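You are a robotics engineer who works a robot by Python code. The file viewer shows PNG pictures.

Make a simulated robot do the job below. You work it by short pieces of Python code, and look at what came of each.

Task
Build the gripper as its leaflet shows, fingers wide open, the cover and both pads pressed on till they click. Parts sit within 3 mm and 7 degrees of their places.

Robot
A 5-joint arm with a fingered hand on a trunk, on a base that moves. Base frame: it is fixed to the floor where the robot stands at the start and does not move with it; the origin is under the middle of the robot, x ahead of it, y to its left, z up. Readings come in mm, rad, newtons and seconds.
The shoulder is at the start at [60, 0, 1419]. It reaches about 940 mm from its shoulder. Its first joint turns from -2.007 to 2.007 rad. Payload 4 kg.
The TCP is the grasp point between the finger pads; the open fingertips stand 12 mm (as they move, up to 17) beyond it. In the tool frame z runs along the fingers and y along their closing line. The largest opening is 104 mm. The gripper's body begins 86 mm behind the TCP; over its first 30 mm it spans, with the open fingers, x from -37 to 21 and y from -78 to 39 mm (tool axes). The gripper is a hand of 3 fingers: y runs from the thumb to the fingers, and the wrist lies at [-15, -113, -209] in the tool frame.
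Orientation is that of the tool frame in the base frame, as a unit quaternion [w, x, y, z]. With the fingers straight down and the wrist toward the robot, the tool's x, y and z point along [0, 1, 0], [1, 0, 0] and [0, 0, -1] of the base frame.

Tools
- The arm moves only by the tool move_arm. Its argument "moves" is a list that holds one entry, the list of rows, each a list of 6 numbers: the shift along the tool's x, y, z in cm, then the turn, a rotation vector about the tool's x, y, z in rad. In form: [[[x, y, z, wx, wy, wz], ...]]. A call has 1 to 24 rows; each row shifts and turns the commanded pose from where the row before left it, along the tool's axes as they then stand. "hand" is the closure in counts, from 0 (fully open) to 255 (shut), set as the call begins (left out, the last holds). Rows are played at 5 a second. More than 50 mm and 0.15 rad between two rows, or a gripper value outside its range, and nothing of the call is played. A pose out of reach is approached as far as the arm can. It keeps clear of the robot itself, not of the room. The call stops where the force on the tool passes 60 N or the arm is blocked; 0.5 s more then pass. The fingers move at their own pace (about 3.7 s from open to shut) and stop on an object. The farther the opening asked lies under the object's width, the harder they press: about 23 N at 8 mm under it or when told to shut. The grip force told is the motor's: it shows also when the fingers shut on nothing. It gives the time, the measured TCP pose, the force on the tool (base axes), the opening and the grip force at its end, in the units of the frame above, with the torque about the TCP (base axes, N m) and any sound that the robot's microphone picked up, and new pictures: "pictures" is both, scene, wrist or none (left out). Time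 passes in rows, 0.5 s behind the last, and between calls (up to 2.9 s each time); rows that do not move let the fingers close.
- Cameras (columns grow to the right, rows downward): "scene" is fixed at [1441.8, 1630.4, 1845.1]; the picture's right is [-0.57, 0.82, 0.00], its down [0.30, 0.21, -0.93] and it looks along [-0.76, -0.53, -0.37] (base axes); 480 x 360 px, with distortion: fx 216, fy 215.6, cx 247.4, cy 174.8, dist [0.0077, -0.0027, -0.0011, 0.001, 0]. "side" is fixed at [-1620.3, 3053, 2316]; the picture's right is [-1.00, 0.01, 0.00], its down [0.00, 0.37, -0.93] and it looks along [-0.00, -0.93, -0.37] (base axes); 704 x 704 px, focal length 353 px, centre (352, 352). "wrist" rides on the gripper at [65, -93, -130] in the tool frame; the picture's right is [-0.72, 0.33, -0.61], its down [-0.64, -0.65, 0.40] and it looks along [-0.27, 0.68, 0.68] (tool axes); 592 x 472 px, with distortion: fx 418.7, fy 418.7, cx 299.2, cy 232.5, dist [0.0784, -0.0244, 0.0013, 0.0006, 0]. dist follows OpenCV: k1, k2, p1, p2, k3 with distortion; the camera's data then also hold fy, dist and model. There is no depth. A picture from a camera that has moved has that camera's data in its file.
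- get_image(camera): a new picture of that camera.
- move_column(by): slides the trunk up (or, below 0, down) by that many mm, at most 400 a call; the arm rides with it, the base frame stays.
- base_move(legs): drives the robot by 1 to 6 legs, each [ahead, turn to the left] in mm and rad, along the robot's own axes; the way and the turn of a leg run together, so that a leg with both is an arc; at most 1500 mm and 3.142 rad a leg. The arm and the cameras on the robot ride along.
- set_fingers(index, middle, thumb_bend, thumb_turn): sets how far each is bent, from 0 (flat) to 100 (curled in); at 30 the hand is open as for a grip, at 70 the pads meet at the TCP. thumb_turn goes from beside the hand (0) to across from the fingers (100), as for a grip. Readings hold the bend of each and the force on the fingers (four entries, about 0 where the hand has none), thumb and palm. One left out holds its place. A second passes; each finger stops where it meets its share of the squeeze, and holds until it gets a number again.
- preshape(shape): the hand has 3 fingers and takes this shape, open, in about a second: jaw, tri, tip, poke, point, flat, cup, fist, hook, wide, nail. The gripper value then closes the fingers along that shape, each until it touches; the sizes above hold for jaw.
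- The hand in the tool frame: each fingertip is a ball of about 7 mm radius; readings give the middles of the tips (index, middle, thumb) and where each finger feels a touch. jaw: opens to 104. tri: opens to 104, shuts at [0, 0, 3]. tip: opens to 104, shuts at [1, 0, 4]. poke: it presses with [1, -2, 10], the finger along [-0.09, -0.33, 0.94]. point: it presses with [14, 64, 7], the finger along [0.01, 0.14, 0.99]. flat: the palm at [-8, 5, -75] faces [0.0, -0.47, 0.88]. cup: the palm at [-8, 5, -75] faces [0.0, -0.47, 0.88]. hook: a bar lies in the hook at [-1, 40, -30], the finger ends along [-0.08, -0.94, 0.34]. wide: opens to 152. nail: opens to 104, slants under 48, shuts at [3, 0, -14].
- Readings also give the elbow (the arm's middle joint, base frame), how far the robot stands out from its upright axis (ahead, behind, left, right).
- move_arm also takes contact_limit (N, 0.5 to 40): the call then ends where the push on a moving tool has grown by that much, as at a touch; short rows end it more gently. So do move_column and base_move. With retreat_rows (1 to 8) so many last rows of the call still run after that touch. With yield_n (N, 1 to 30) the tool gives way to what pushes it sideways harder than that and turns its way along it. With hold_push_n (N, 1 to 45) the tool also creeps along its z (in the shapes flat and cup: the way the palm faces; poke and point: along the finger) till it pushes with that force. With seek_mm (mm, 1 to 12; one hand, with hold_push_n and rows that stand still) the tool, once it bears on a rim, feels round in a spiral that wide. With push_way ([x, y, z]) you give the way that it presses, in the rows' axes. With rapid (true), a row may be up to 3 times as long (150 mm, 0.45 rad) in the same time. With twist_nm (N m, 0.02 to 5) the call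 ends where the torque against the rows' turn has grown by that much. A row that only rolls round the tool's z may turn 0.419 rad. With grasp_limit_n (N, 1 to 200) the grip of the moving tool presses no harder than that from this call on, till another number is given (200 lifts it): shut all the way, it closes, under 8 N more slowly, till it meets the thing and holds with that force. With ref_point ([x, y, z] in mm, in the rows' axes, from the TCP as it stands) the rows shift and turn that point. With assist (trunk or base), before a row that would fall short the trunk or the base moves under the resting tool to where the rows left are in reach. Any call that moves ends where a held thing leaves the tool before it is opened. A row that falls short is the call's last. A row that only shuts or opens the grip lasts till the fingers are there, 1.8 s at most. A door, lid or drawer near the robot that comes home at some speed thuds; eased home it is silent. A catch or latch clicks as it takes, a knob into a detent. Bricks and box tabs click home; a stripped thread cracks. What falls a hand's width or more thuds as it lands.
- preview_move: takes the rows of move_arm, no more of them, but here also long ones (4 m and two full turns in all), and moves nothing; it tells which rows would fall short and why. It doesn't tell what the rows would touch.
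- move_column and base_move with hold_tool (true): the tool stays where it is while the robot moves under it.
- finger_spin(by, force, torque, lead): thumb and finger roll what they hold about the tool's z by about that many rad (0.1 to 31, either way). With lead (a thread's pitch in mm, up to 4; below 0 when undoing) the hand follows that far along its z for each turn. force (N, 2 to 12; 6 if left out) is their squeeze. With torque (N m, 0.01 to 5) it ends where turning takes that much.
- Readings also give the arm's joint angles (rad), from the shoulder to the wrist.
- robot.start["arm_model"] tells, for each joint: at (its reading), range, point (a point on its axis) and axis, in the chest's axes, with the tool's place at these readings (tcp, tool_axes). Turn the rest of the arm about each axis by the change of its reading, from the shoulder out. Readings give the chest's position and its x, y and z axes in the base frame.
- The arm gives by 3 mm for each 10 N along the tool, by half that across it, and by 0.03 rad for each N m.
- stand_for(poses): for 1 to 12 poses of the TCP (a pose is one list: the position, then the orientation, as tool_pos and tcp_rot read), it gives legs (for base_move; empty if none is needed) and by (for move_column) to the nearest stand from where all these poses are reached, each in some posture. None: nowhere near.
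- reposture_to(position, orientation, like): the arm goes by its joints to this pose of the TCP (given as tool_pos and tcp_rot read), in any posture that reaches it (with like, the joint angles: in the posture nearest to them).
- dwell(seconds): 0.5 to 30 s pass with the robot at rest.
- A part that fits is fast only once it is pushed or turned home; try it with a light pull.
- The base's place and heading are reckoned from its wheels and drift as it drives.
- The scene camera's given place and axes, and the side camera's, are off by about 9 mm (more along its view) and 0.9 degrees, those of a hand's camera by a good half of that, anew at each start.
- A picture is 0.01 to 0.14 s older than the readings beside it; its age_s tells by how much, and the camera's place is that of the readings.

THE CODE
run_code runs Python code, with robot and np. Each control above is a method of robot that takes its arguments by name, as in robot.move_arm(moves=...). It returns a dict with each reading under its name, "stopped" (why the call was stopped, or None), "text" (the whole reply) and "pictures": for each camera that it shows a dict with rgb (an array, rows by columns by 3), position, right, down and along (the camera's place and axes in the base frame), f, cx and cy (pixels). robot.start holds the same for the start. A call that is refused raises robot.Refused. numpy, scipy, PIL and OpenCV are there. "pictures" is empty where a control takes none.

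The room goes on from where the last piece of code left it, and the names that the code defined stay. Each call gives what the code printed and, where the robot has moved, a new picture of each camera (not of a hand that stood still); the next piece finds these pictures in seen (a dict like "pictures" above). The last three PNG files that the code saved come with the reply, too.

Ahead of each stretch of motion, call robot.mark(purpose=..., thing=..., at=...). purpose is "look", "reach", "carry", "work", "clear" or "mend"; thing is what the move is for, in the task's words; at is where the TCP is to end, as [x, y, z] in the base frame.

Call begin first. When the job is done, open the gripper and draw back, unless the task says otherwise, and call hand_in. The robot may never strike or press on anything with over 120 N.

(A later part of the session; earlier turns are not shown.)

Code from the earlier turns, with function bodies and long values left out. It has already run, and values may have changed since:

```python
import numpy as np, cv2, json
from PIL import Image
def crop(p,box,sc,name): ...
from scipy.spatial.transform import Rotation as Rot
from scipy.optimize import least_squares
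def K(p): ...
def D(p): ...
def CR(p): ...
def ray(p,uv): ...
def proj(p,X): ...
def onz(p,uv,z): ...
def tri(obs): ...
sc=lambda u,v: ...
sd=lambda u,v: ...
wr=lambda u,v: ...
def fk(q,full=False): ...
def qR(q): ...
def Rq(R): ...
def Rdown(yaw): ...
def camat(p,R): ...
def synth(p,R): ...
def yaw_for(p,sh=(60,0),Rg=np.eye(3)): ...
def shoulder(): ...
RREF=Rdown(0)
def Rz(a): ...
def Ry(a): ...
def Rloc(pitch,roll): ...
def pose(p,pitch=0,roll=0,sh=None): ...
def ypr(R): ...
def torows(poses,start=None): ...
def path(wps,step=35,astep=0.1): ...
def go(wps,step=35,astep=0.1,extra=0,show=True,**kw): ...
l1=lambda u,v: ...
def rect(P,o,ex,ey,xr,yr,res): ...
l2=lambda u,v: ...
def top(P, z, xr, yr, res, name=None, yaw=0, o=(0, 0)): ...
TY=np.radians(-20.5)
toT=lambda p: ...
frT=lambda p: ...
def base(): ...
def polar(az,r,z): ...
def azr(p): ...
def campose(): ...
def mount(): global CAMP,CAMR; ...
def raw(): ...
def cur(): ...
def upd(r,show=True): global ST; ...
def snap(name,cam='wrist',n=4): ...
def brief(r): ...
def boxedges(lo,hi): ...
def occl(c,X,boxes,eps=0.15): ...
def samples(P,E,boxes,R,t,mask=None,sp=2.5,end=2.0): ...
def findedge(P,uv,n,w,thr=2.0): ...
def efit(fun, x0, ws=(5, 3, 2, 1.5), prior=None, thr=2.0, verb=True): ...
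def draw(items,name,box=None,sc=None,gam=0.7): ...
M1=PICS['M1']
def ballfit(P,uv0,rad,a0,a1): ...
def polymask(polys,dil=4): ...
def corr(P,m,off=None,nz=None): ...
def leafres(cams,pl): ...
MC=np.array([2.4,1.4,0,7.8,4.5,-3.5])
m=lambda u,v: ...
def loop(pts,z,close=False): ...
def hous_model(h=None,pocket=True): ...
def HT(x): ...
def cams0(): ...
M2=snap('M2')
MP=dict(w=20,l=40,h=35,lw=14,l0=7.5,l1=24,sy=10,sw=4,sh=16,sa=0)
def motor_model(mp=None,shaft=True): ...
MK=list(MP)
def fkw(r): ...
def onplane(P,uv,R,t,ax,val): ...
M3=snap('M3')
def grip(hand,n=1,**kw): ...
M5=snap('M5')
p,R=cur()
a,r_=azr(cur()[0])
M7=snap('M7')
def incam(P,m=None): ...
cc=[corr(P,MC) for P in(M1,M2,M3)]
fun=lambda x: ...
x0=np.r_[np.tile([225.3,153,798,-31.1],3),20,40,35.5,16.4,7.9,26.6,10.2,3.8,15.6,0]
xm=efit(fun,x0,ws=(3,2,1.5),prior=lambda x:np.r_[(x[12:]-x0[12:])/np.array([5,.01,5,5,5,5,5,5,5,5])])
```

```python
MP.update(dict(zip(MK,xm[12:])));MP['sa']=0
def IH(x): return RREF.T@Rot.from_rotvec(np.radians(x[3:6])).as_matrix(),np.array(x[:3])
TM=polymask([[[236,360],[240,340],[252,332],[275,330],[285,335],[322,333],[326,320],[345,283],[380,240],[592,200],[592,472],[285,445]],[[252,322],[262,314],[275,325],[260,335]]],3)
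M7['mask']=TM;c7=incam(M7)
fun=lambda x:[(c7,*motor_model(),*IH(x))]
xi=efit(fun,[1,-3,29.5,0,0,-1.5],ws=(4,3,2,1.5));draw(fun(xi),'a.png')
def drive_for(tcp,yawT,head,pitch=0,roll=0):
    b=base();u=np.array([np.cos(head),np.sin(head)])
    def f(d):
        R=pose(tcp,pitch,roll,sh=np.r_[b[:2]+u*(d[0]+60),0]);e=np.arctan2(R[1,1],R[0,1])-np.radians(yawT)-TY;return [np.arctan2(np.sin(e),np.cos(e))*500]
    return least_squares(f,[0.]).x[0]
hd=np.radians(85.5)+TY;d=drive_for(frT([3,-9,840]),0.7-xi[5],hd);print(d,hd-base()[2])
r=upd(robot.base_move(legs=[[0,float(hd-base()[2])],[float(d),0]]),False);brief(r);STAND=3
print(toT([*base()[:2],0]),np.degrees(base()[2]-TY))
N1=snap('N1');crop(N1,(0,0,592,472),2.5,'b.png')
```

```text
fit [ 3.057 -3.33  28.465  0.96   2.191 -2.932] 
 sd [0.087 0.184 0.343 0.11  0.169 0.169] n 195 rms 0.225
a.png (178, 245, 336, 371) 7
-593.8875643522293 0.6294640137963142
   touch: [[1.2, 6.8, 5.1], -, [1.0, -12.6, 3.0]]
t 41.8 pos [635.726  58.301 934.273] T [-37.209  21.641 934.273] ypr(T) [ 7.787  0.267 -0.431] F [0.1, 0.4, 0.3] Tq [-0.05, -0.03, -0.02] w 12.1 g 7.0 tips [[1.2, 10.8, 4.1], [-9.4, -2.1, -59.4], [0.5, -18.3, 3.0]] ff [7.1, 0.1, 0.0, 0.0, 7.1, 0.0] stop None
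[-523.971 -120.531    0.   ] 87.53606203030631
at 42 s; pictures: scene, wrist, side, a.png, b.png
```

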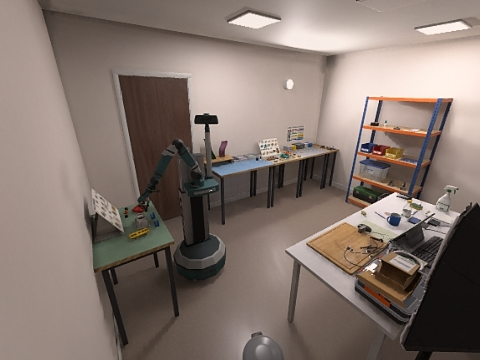

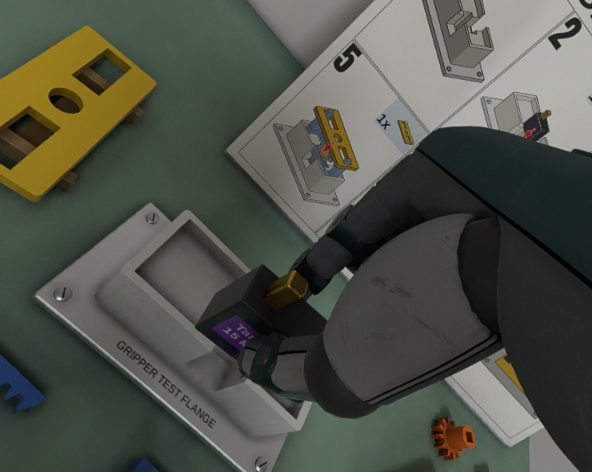

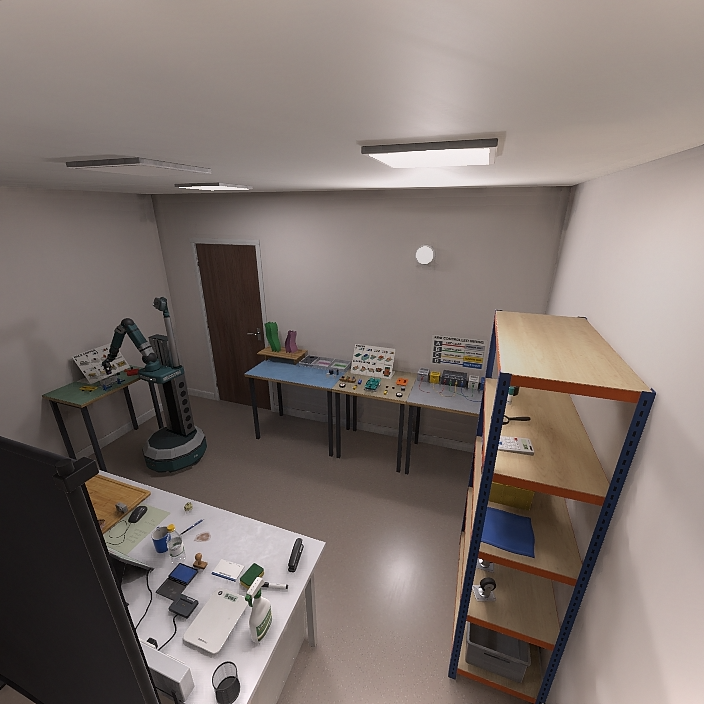

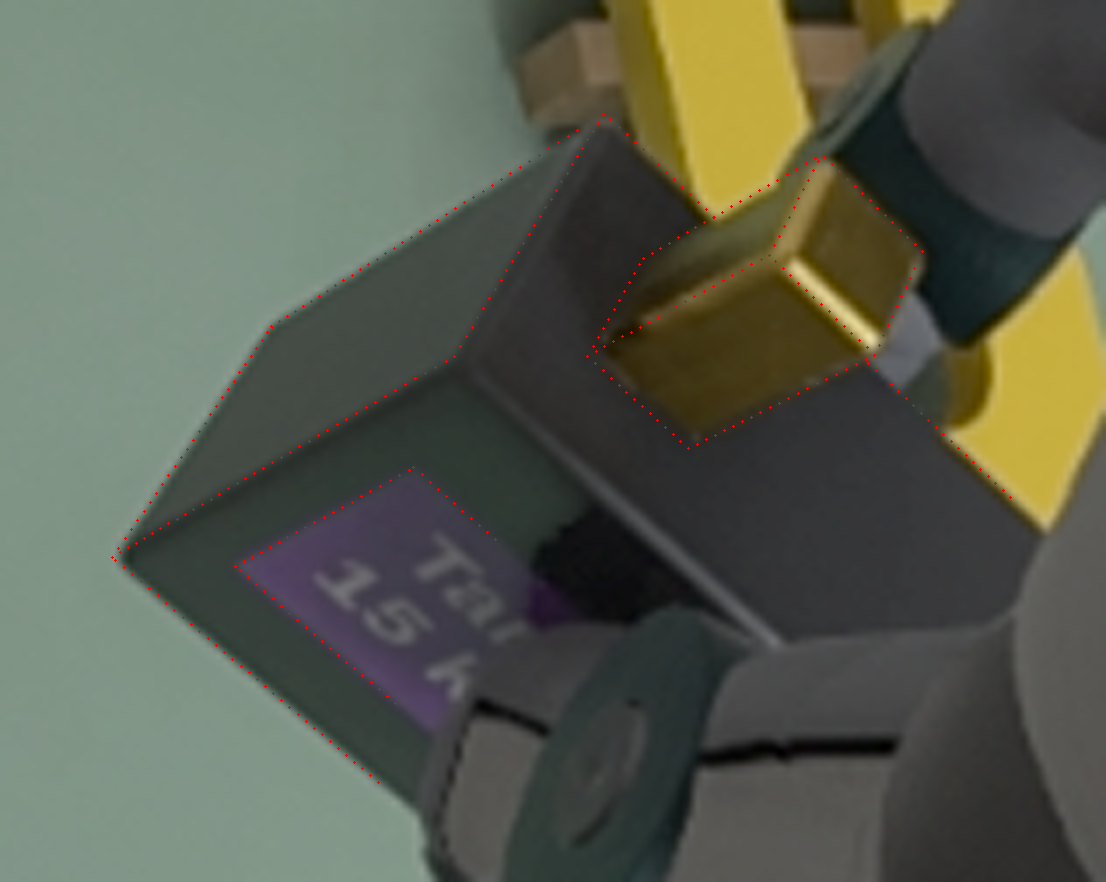

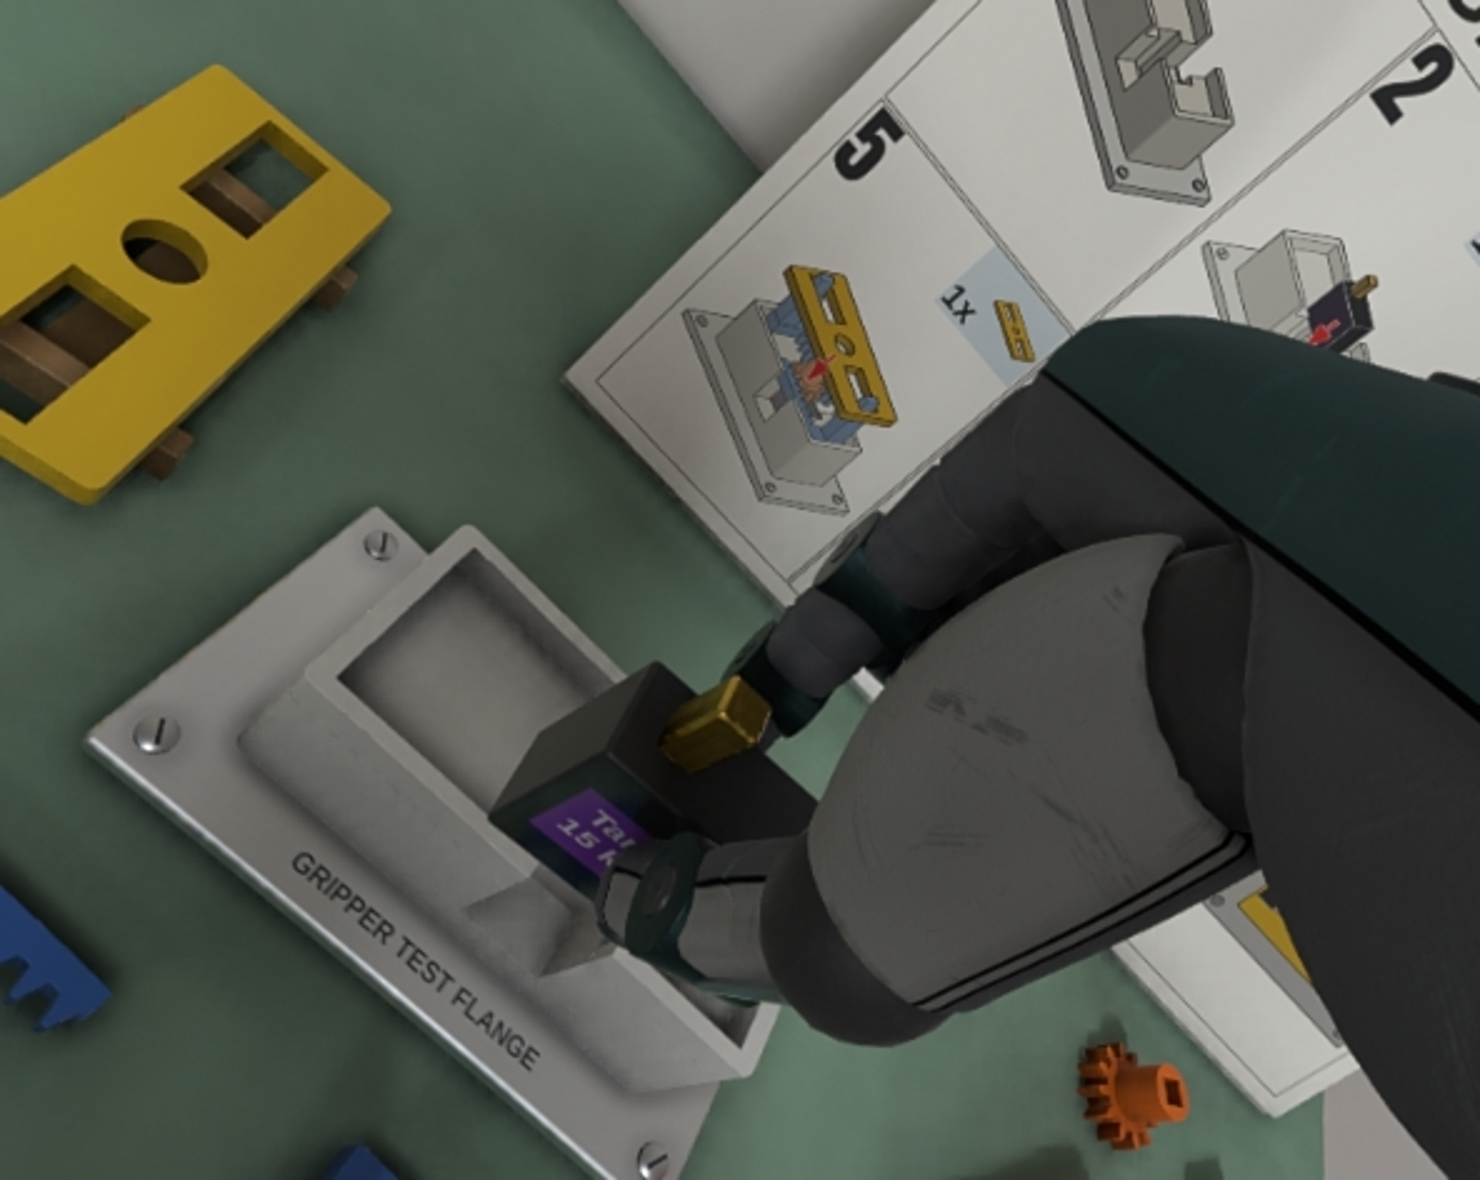

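```python
def objmask(P,E,R,t,dil=3):
    uv=proj(P,np.array(E).reshape(-1,3)@R.T+t);return polymask([cv2.convexHull(uv.astype(np.int32))[:,0]],dil)
FM=polymask([[[288,268],[345,205],[415,148],[438,126],[592,148],[592,300],[310,297]]],3)
def hfit(P,x0,mask,ws=(6,4,2,1.5),pocket=True,verb=True):
    c=corr(dict(P,mask=mask),MC);fun=lambda x:[(c,*hous_model(pocket=pocket),*HT(x))]
    x=efit(fun,x0,ws=ws,verb=verb);return x,fun(x)
def hinit(P,obs,z=844):
    c=corr(P,MC)
    r=least_squares(lambda x:np.concatenate([proj(c,HT([x[0],x[1],z,x[2]])[0]@np.array(X)+frT([x[0],x[1],z]))[0]-uv for X,uv in obs]),[0,0,0]);print(r.fun)
    return np.array([r.x[0],r.x[1],z,r.x[2]])
def mfit(P,x0,ws=(3,2,1.5),mask=None):
    c=incam(dict(P,mask=TM if mask is None else mask));fun=lambda x:[(c,*motor_model(),*IH(x))]
    x=efit(fun,x0,ws=ws);return x,fun(x),objmask(c,motor_model()[0],*IH(x))
xi,it1,mk=mfit(N1,xi)
m=lambda u,v:(u/2.5-.3,v/2.5-.3)
x0=hinit(N1,[((-24.5,62.4,10.3),m(337,680)),((24.5,62.4,10.3),m(474,547)),((-24.5,-62.4,10.3),m(741,1048))]);print(x0)
xh,it2=hfit(N1,x0,TM|FM|mk,ws=(3,2,1.5));draw(it2+it1,'a.png')
def solve_place(Rih,tih,Rw,tw,w=(1,1,1),x0=(0,0)):
    def f(x):
        R=pose(x[:3],x[3],x[4]);return np.r_[x[:3]+R@tih-tw,np.degrees(Rot.from_matrix(Rw.T@R@Rih).as_rotvec())*w*.01]
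    r=least_squares(f,np.r_[tw,x0],xtol=1e-12,ftol=1e-12,gtol=1e-12);return r.x,r.fun[3:]/.01/w
Rh,th=HT(xh);print(solve_place(*IH(xi),Rh,th+Rh@[0,-10,3]))
```

```text
fit [ 2.492 -3.016 29.479  0.632  2.015 -0.936] 
 sd [0.089 0.179 0.347 0.115 0.21  0.171] n 202 rms 0.253
[-0.276 -0.448 -0.055  0.256  0.5    0.159]
[  0.984  14.719 844.      2.703]
fit [  0.672  15.137 844.283   2.487] 
 sd [0.148 0.042 0.236 0.081] n 214 rms 0.142
a.png (104, 187, 260, 472) 4
(array([666.974,  26.198, 876.823,  -0.035,   0.016]), array([1.223, 0.054, 0.872]))
at 42 s; pictures: a.png
```

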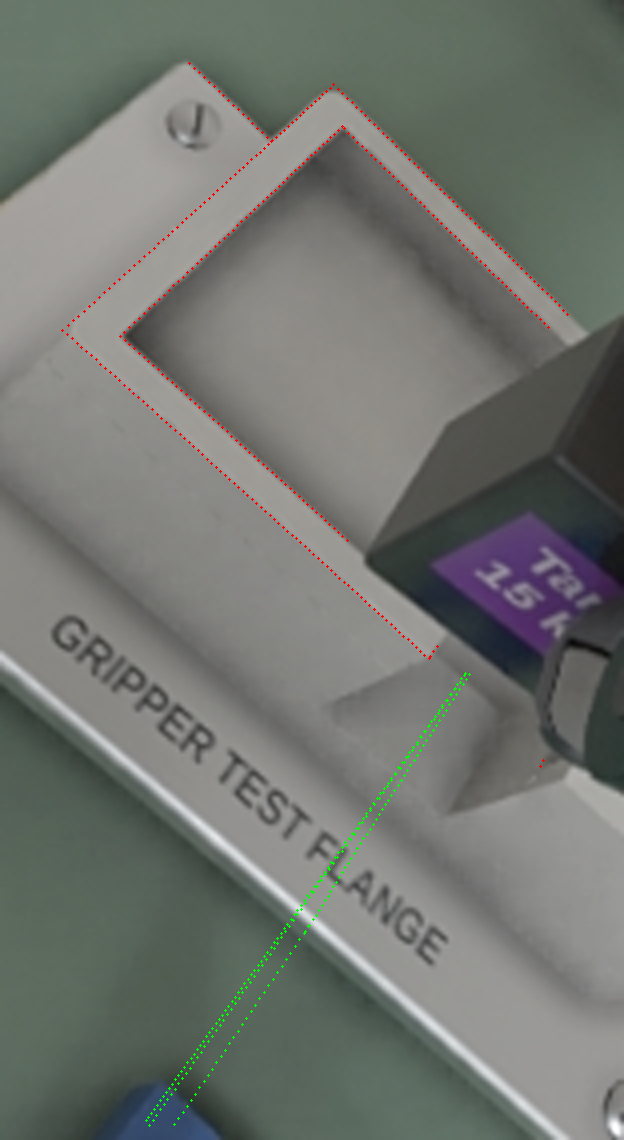

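```python
def draw(items,name,box=None,sc=None,gam=0.7):
    P=items[0][0];al=[samples(Pi,E,B,R,t,sp=1.5,end=0)[2] for Pi,E,B,R,t in items];uv=np.vstack(al)
    if box is None: box=(max(0,int(uv[:,0].min())-15),max(0,int(uv[:,1].min())-15),min(592,int(uv[:,0].max())+15),min(472,int(uv[:,1].max())+15))
    if sc is None: sc=min(12,int(1300/max(box[2]-box[0],box[3]-box[1])))
    im=(255*(P['rgb'][box[1]:box[3],box[0]:box[2]]/255.)**gam).astype(np.uint8)
    im=cv2.resize(im,None,fx=sc,fy=sc,interpolation=cv2.INTER_CUBIC)
    for a,col in zip(al,[(255,0,0),(0,255,0),(0,255,255),(255,0,255),(255,255,0),(255,255,255)]*3):
        for u in a: cv2.circle(im,(int(round((u[0]-box[0]+.5)*sc-.5)),int(round((u[1]-box[1]+.5)*sc-.5))),1,col,-1)
    Image.fromarray(im).save(name);print(name,box,sc)
def zoom(P,box,sc,name,gam=0.7):
    im=(255*(P['rgb'][box[1]:box[3],box[0]:box[2]]/255.)**gam).astype(np.uint8)
    Image.fromarray(cv2.resize(im,None,fx=sc,fy=sc,interpolation=cv2.INTER_CUBIC)).save(name)
TM=polymask([[[238,365],[240,345],[252,335],[275,331],[285,336],[322,333],[326,320],[345,283],[380,240],[592,200],[592,472],[565,472],[520,410],[503,350],[385,405],[355,420],[325,412],[310,402],[290,402],[245,378]],[[252,322],[262,314],[275,325],[260,335]]],3)
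xi=np.array([2.7,-3.1,29.1,0.8,2.1,-1.8])
x,e=solve_place(*IH(xi),Rh,th+Rh@[0,-10,7]);print(x,e)
robot.mark(purpose='carry',thing='motor',at=[float(x[0]),float(x[1]),838.])
go([(*(x[:3]+[0,0,22]),*x[3:]),(*x,10)],step=25,show=False)
N2=snap('N2');xi2,it1,mk=mfit(N2,xi);xh2,it2=hfit(N2,xh,TM|FM|mk,ws=(4,3,2,1.5));draw(it2+it1,'a.png');zoom(N2,(150,240,350,420),7,'b.png')
def rel(P,xi,xh):
    Ri,ti=IH(xi);Rh,th=HT(xh);return Rh.T@(P['tp']+P['tR']@ti-th),np.degrees(Rot.from_matrix(Rh.T@P['tR']@Ri).as_rotvec())
print(rel(N2,xi2,xh2))
```

```text
[667.068  26.237 880.472  -0.036   0.003] [0.927 0.042 0.663]
   touch: [[0.9, 6.8, 4.8], -, [0.4, -13.3, 2.3]]
t 43.4 pos [668.336  25.211 881.102] T [  4.924   2.067 881.102] ypr(T) [ 4.929 -2.012 -0.2  ] F [-0.7, 1.0, 0.5] Tq [0.02, 0.01, -0.05] w 12.1 g 7.0 tips [[1.2, 10.8, 4.1], [-9.4, -2.1, -59.4], [0.5, -18.3, 3.0]] ff [7.0, 0.1, 0.1, 0.0, 7.1, 0.0] stop None
fit [ 2.672 -2.871 29.211  0.705  1.179 -0.976] 
 sd [0.086 0.179 0.323 0.11  0.163 0.165] n 204 rms 0.25
fit [  2.083  15.194 843.804   2.43 ] 
 sd [0.032 0.019 0.051 0.021] n 494 rms 0.149
a.png (17, 159, 344, 472) 3
(array([  0.321, -10.717,   7.999]), array([ 0.613, -0.82 ,  1.69 ]))
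at 43 s; pictures: scene, wrist, side, a.png, b.png
```

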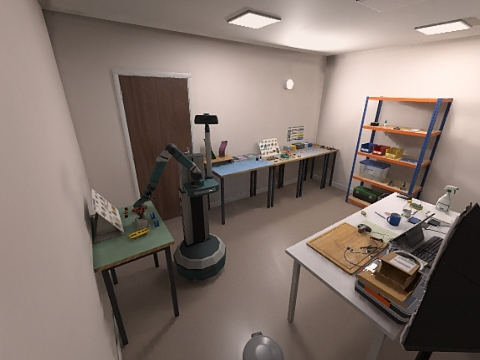

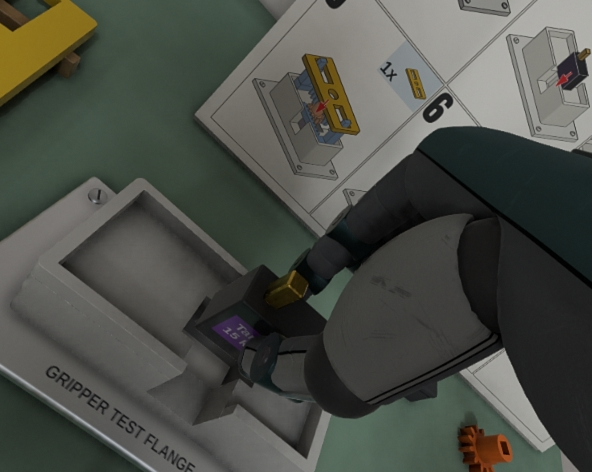

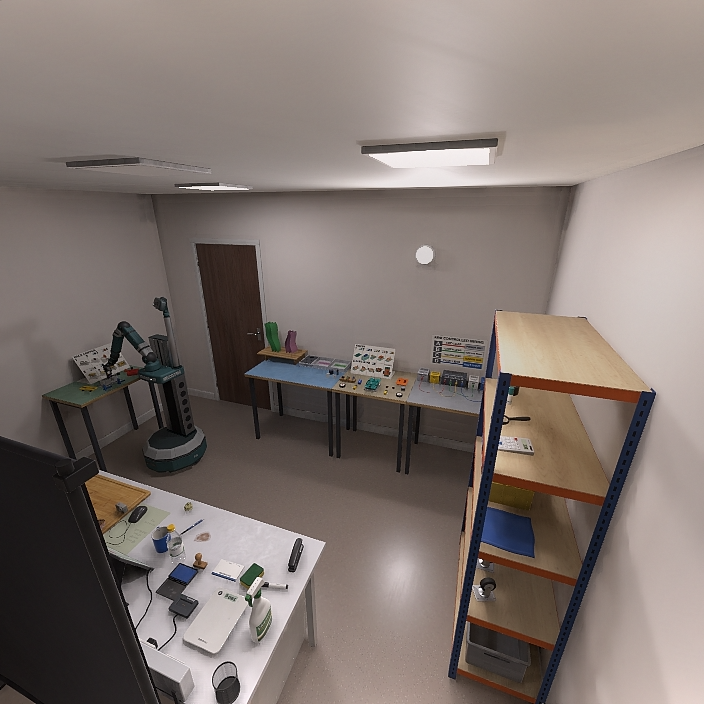

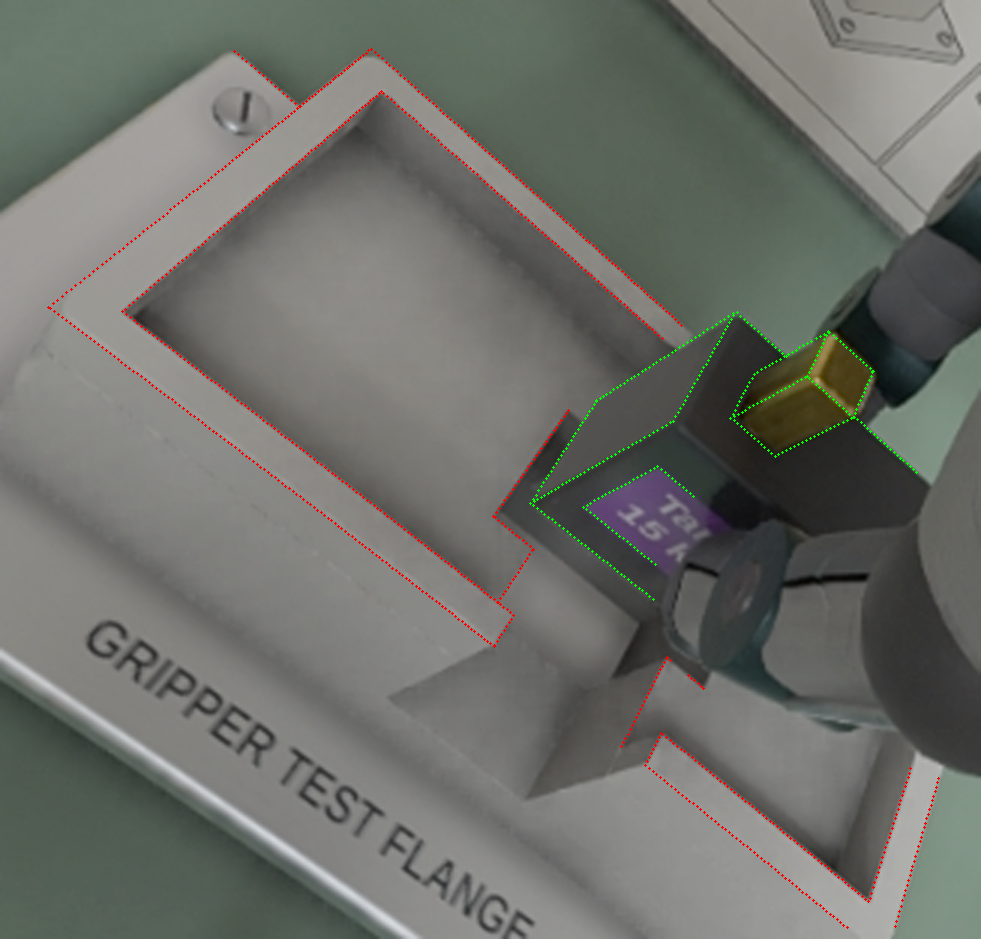

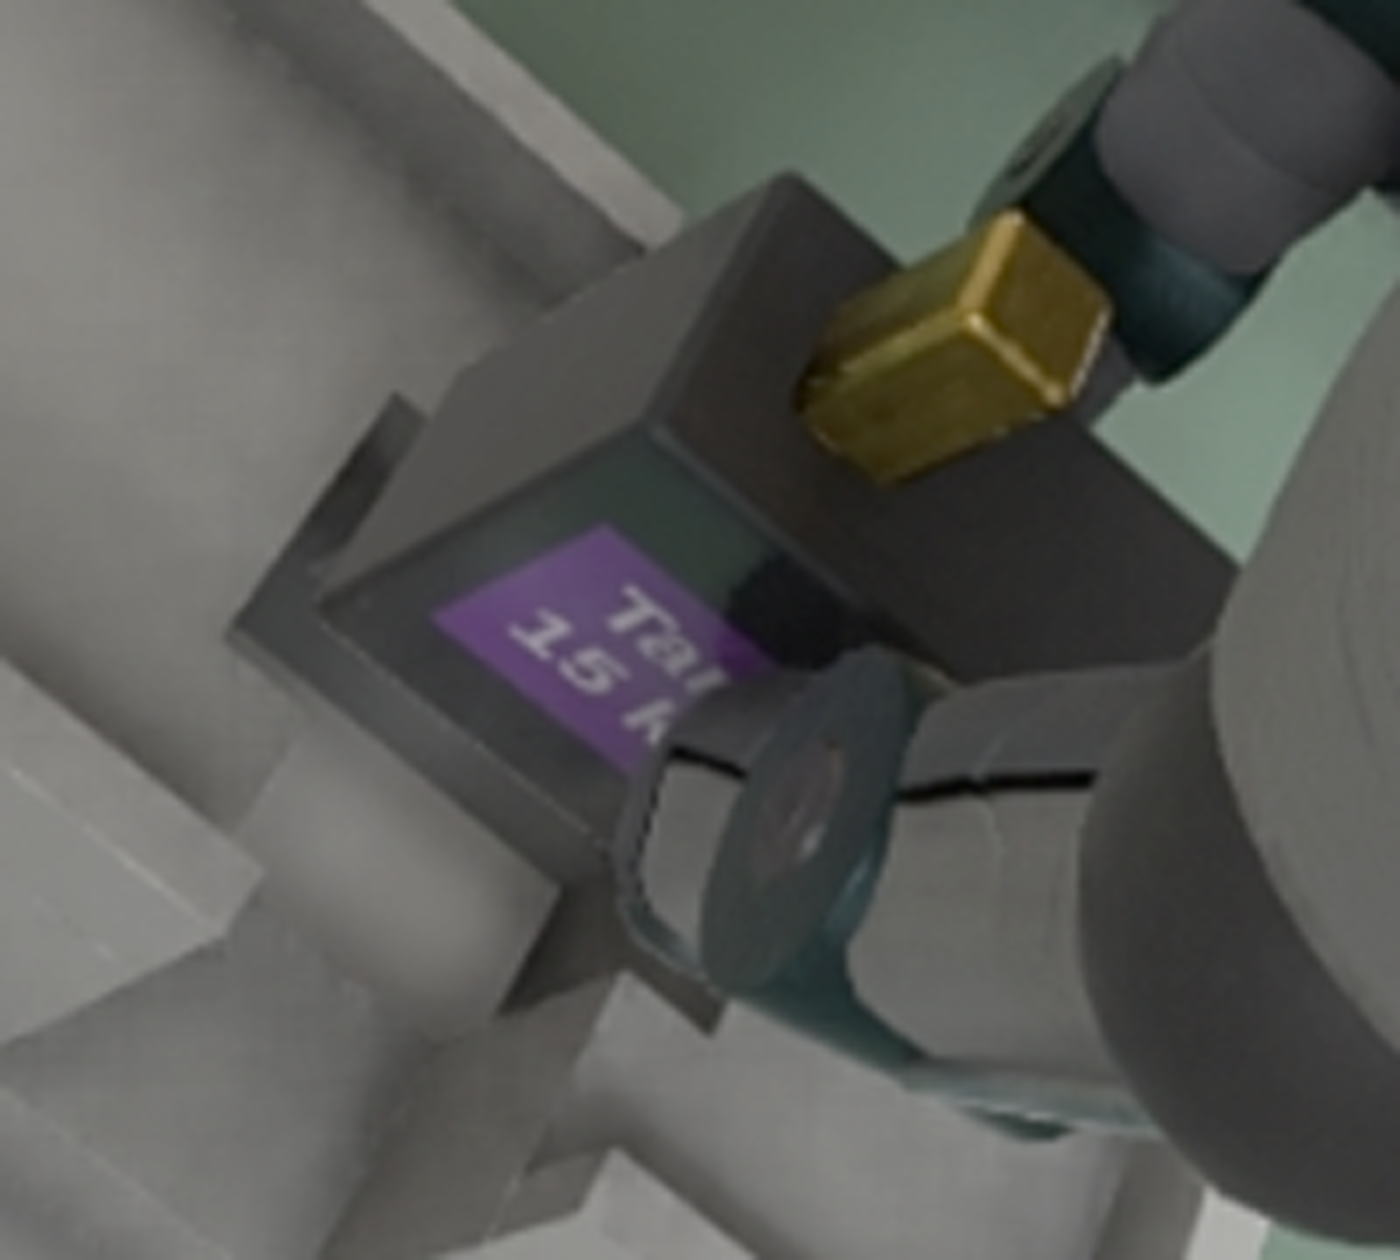

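```python
Rh,th=HT(xh2);xi=xi2.copy();xi[4]=1.6;xi[5]=-1.2
x,e=solve_place(*IH(xi),Rh,th+Rh@[0,-9.95,1.5],w=(.6,1,1));print(x,e)
go([x],step=3,show=False,contact_limit=3)
N3=snap('N3');xi3,it1,mk=mfit(N3,xi2);xh3,it2=hfit(N3,xh2,TM|FM|mk,ws=(4,3,2,1.5));zoom(N3,(160,260,300,400),9,'b.png');print(rel(N3,xi3,xh3))
```

```text
[668.283  25.519 874.544  -0.028   0.022] [1.494 0.027 0.379]
   touch: [[1.8, 6.5, 4.4], -, [1.8, -13.4, 3.6]]
t 44.3 pos [667.974  25.417 874.329] T [  4.513   2.133 874.329] ypr(T) [ 5.017 -1.493  1.336] F [-0.8, -0.1, -1.3] Tq [0.0, 0.0, 0.04] w 12.1 g 6.9 tips [[1.2, 10.8, 4.1], [-9.4, -2.1, -59.4], [0.5, -18.3, 3.0]] ff [7.1, 0.1, 0.0, 0.0, 7.1, 0.0] stop None
fit [ 2.647 -3.283 29.284  0.686  2.156 -1.139] 
 sd [0.092 0.197 0.355 0.117 0.211 0.175] n 202 rms 0.265
fit [  1.402  15.222 844.173   2.452] 
 sd [0.031 0.02  0.05  0.02 ] n 480 rms 0.167
(array([ -0.054, -10.207,   0.837]), array([1.521, 0.699, 0.393]))
at 44 s; pictures: scene, wrist, side, b.png
```

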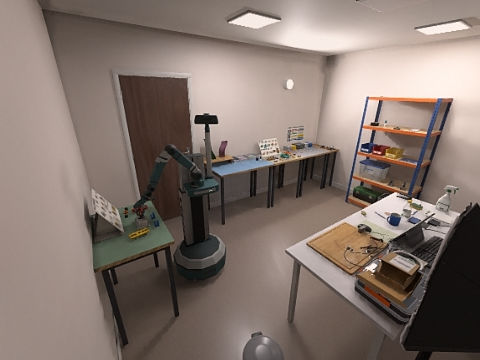

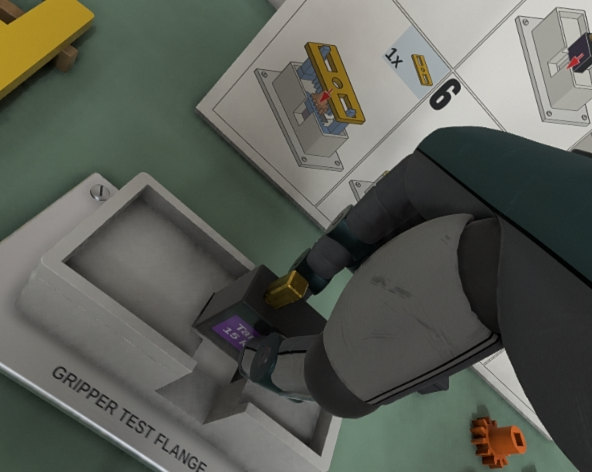

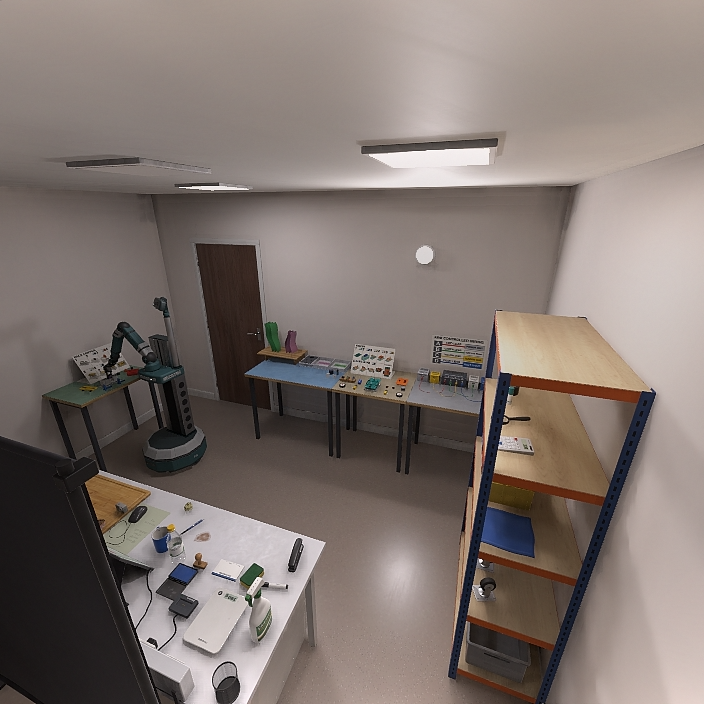

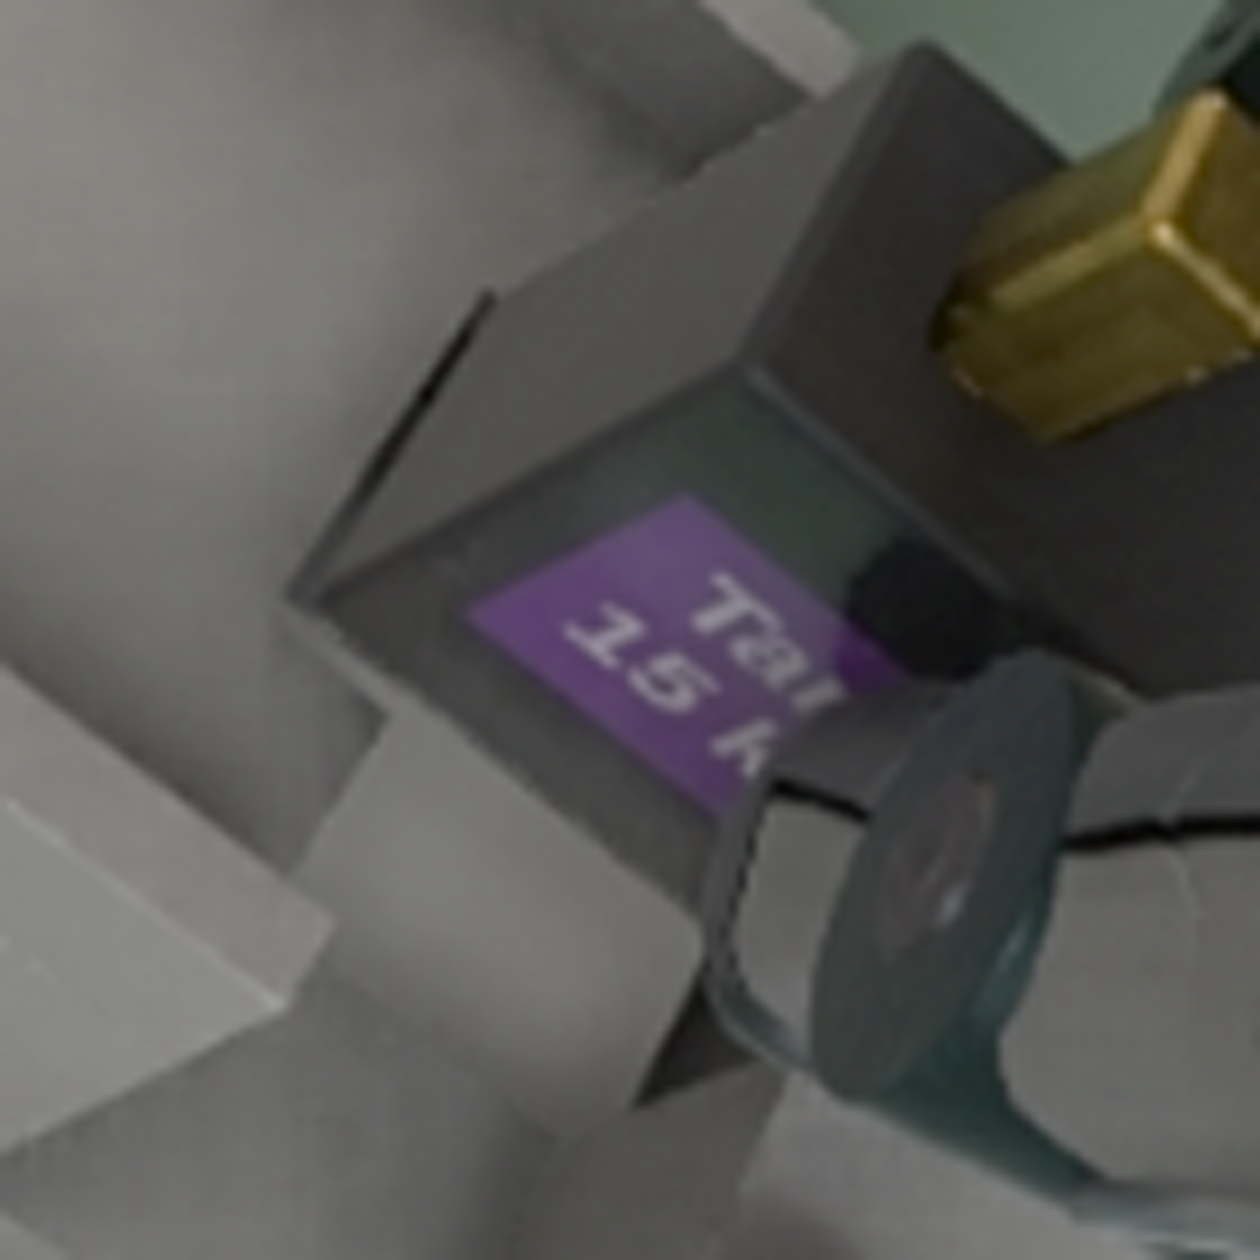

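```python
p,R=cur()
go([(*(p+Rh@[0,0.15,-6]),)],step=1.5,show=False,contact_limit=2.5)
N4=snap('N4');xi4,it1,mk=mfit(N4,xi3);xh4,it2=hfit(N4,xh3,TM|FM|mk,ws=(4,3,2,1.5));zoom(N4,(160,260,300,400),9,'b.png');print(rel(N4,xi4,xh4))
```

```text
touch: [[0.9, 6.2, 5.0], -, [0.9, -13.3, 2.8]]
   stopped in row 5: the force on the tool changed by as much as was asked; the commanded pose now lies on the row's line, as far along as the tool got
t 46.0 pos [667.466  25.903 869.292] T [  3.867   2.41  869.292] ypr(T) [ 5.023 -1.53   1.333] F [0.2, -0.6, 0.6] Tq [0.0, 0.01, 0.0] w 12.1 g 7.0 tips [[1.2, 10.8, 4.1], [-9.4, -2.1, -59.4], [0.5, -18.3, 3.0]] ff [7.6, 0.0, 0.1, 0.0, 7.3, 0.0] stop stopped in row 5: the force on the tool changed by as much as was asked; the commanded pose now lies on the row's line, as far along as the tool got
fit [ 3.388 -2.713 29.03   2.877  1.261 -1.623] 
 sd [0.083 0.169 0.318 0.117 0.185 0.164] n 196 rms 0.233
fit [  0.647  15.457 843.918   2.474] 
 sd [0.032 0.019 0.049 0.02 ] n 480 rms 0.164
(array([ 0.614, -9.418, -3.667]), array([ 3.729, -0.2  , -0.083]))
at 46 s; pictures: scene, wrist, side, b.png
```

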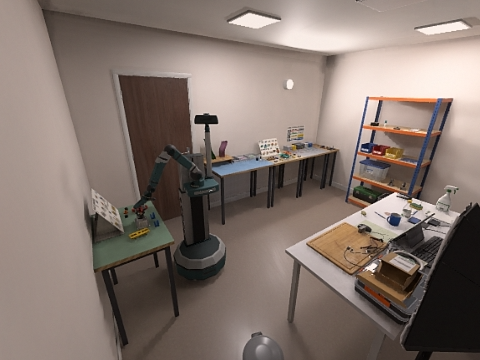

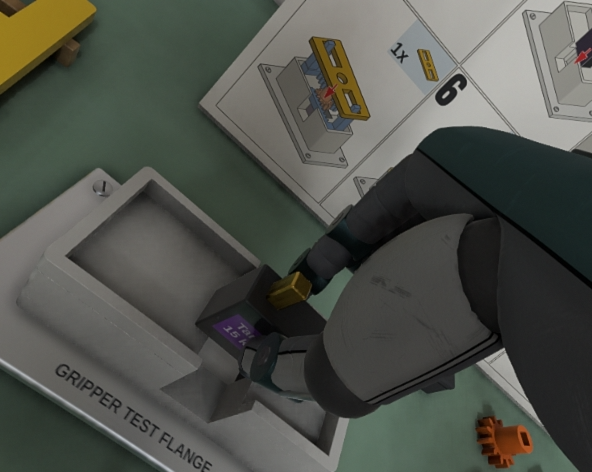

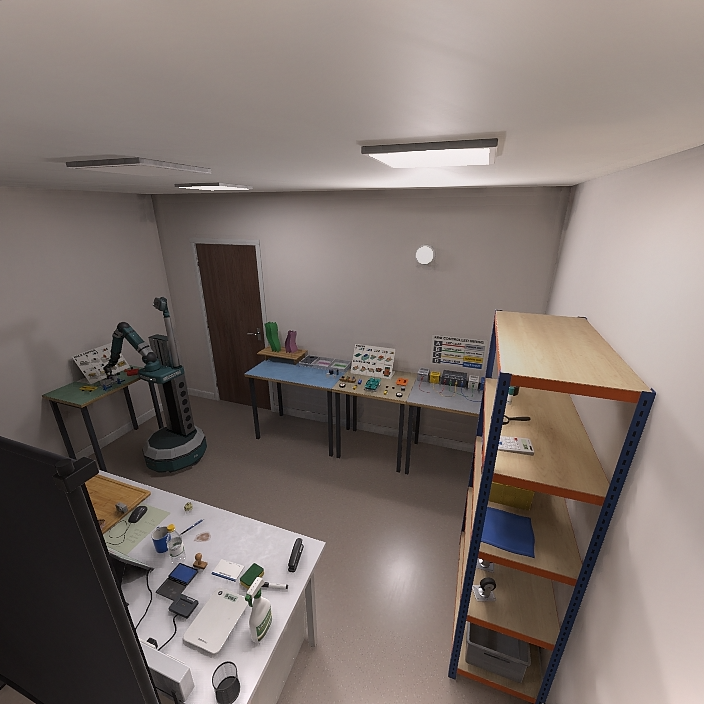

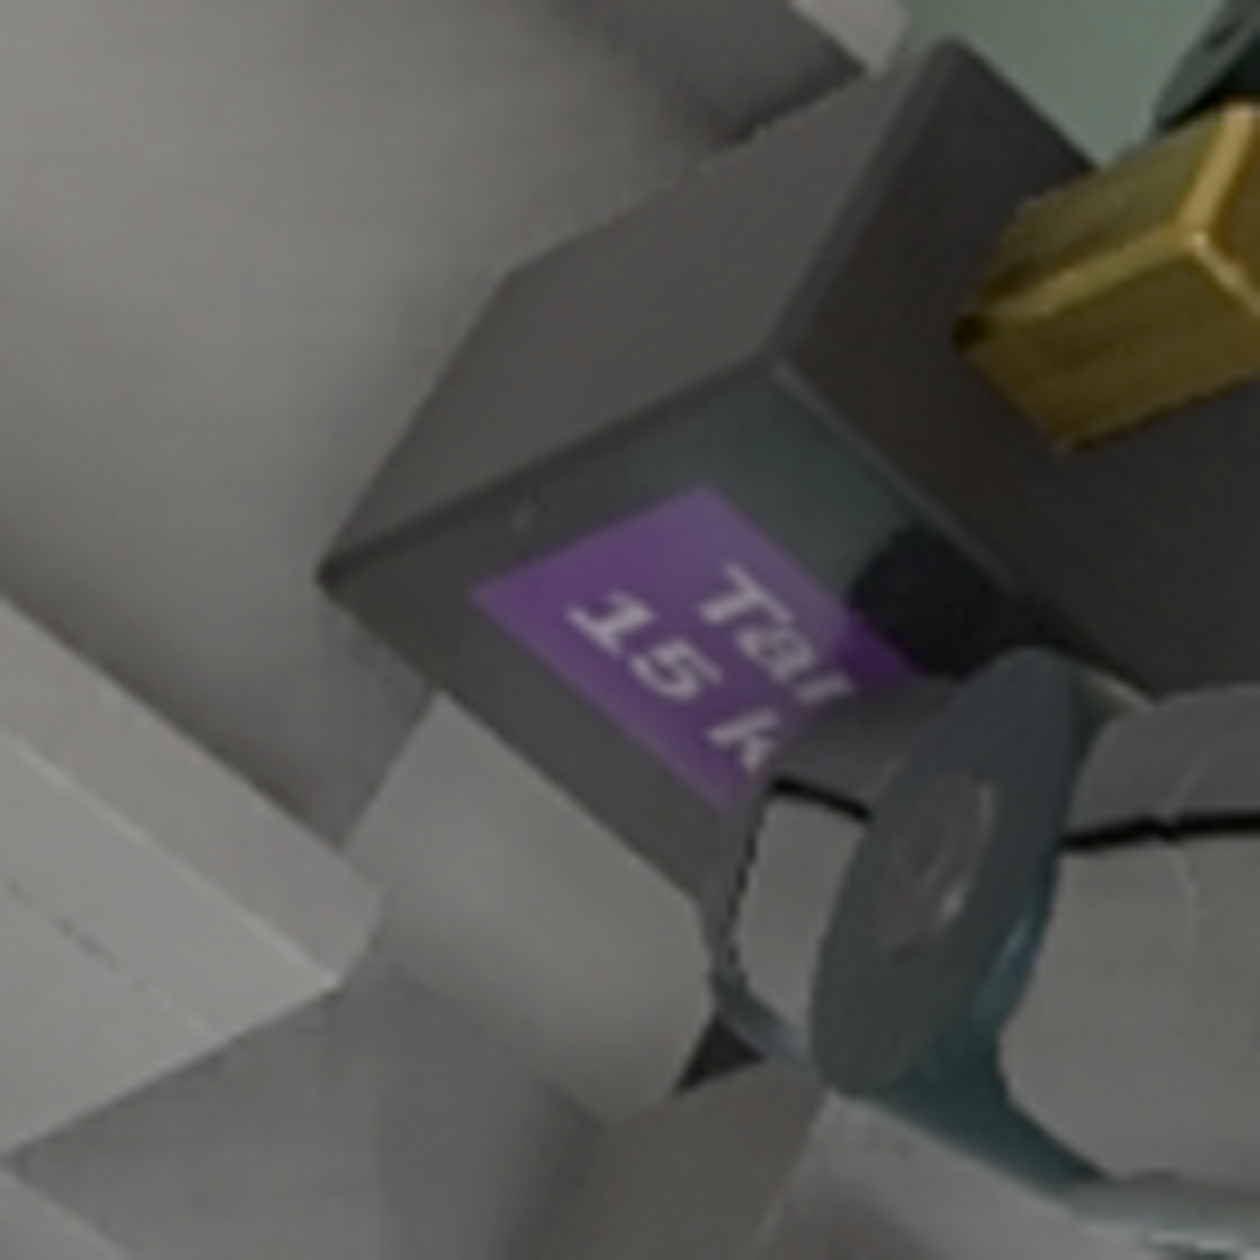

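```python
p,R=cur()
go([(*(p+Rh@[0,-1.6,0.2]),),(*(p+Rh@[0,-1.6,-3]),)],step=1.0,show=False,contact_limit=3)
N5=snap('N5');xi5,it1,mk=mfit(N5,xi4);xh5,it2=hfit(N5,xh4,TM|FM|mk,ws=(4,3,2,1.5));zoom(N5,(160,260,300,400),9,'b.png');print(rel(N5,xi5,xh5))
```

```text
touch: [[0.9, 7.1, 4.9], -, [1.2, -12.9, 2.8]]
   stopped in row 6: the force on the tool changed by as much as was asked; the commanded pose now lies on the row's line, as far along as the tool got
t 47.8 pos [667.196  24.81  868.911] T [  3.997   1.292 868.911] ypr(T) [ 4.832 -1.627  1.674] F [-0.6, -2.3, 0.9] Tq [0.02, 0.02, 0.01] w 12.1 g 6.8 tips [[1.2, 10.8, 4.1], [-9.4, -2.1, -59.4], [0.5, -18.3, 3.0]] ff [7.5, 0.1, 0.0, 0.0, 7.4, 0.0] stop stopped in row 6: the force on the tool changed by as much as was asked; the commanded pose now lies on the row's line, as far along as the tool got
fit [ 4.335 -2.896 28.486  5.385  0.939 -1.672] 
 sd [0.09  0.178 0.329 0.124 0.176 0.179] n 196 rms 0.271
fit [  0.496  15.886 845.487   2.42 ] 
 sd [0.031 0.019 0.048 0.02 ] n 492 rms 0.169
(array([ 0.697, -9.916, -5.048]), array([ 6.456, -0.598, -0.501]))
at 48 s; pictures: scene, wrist, side, b.png
```

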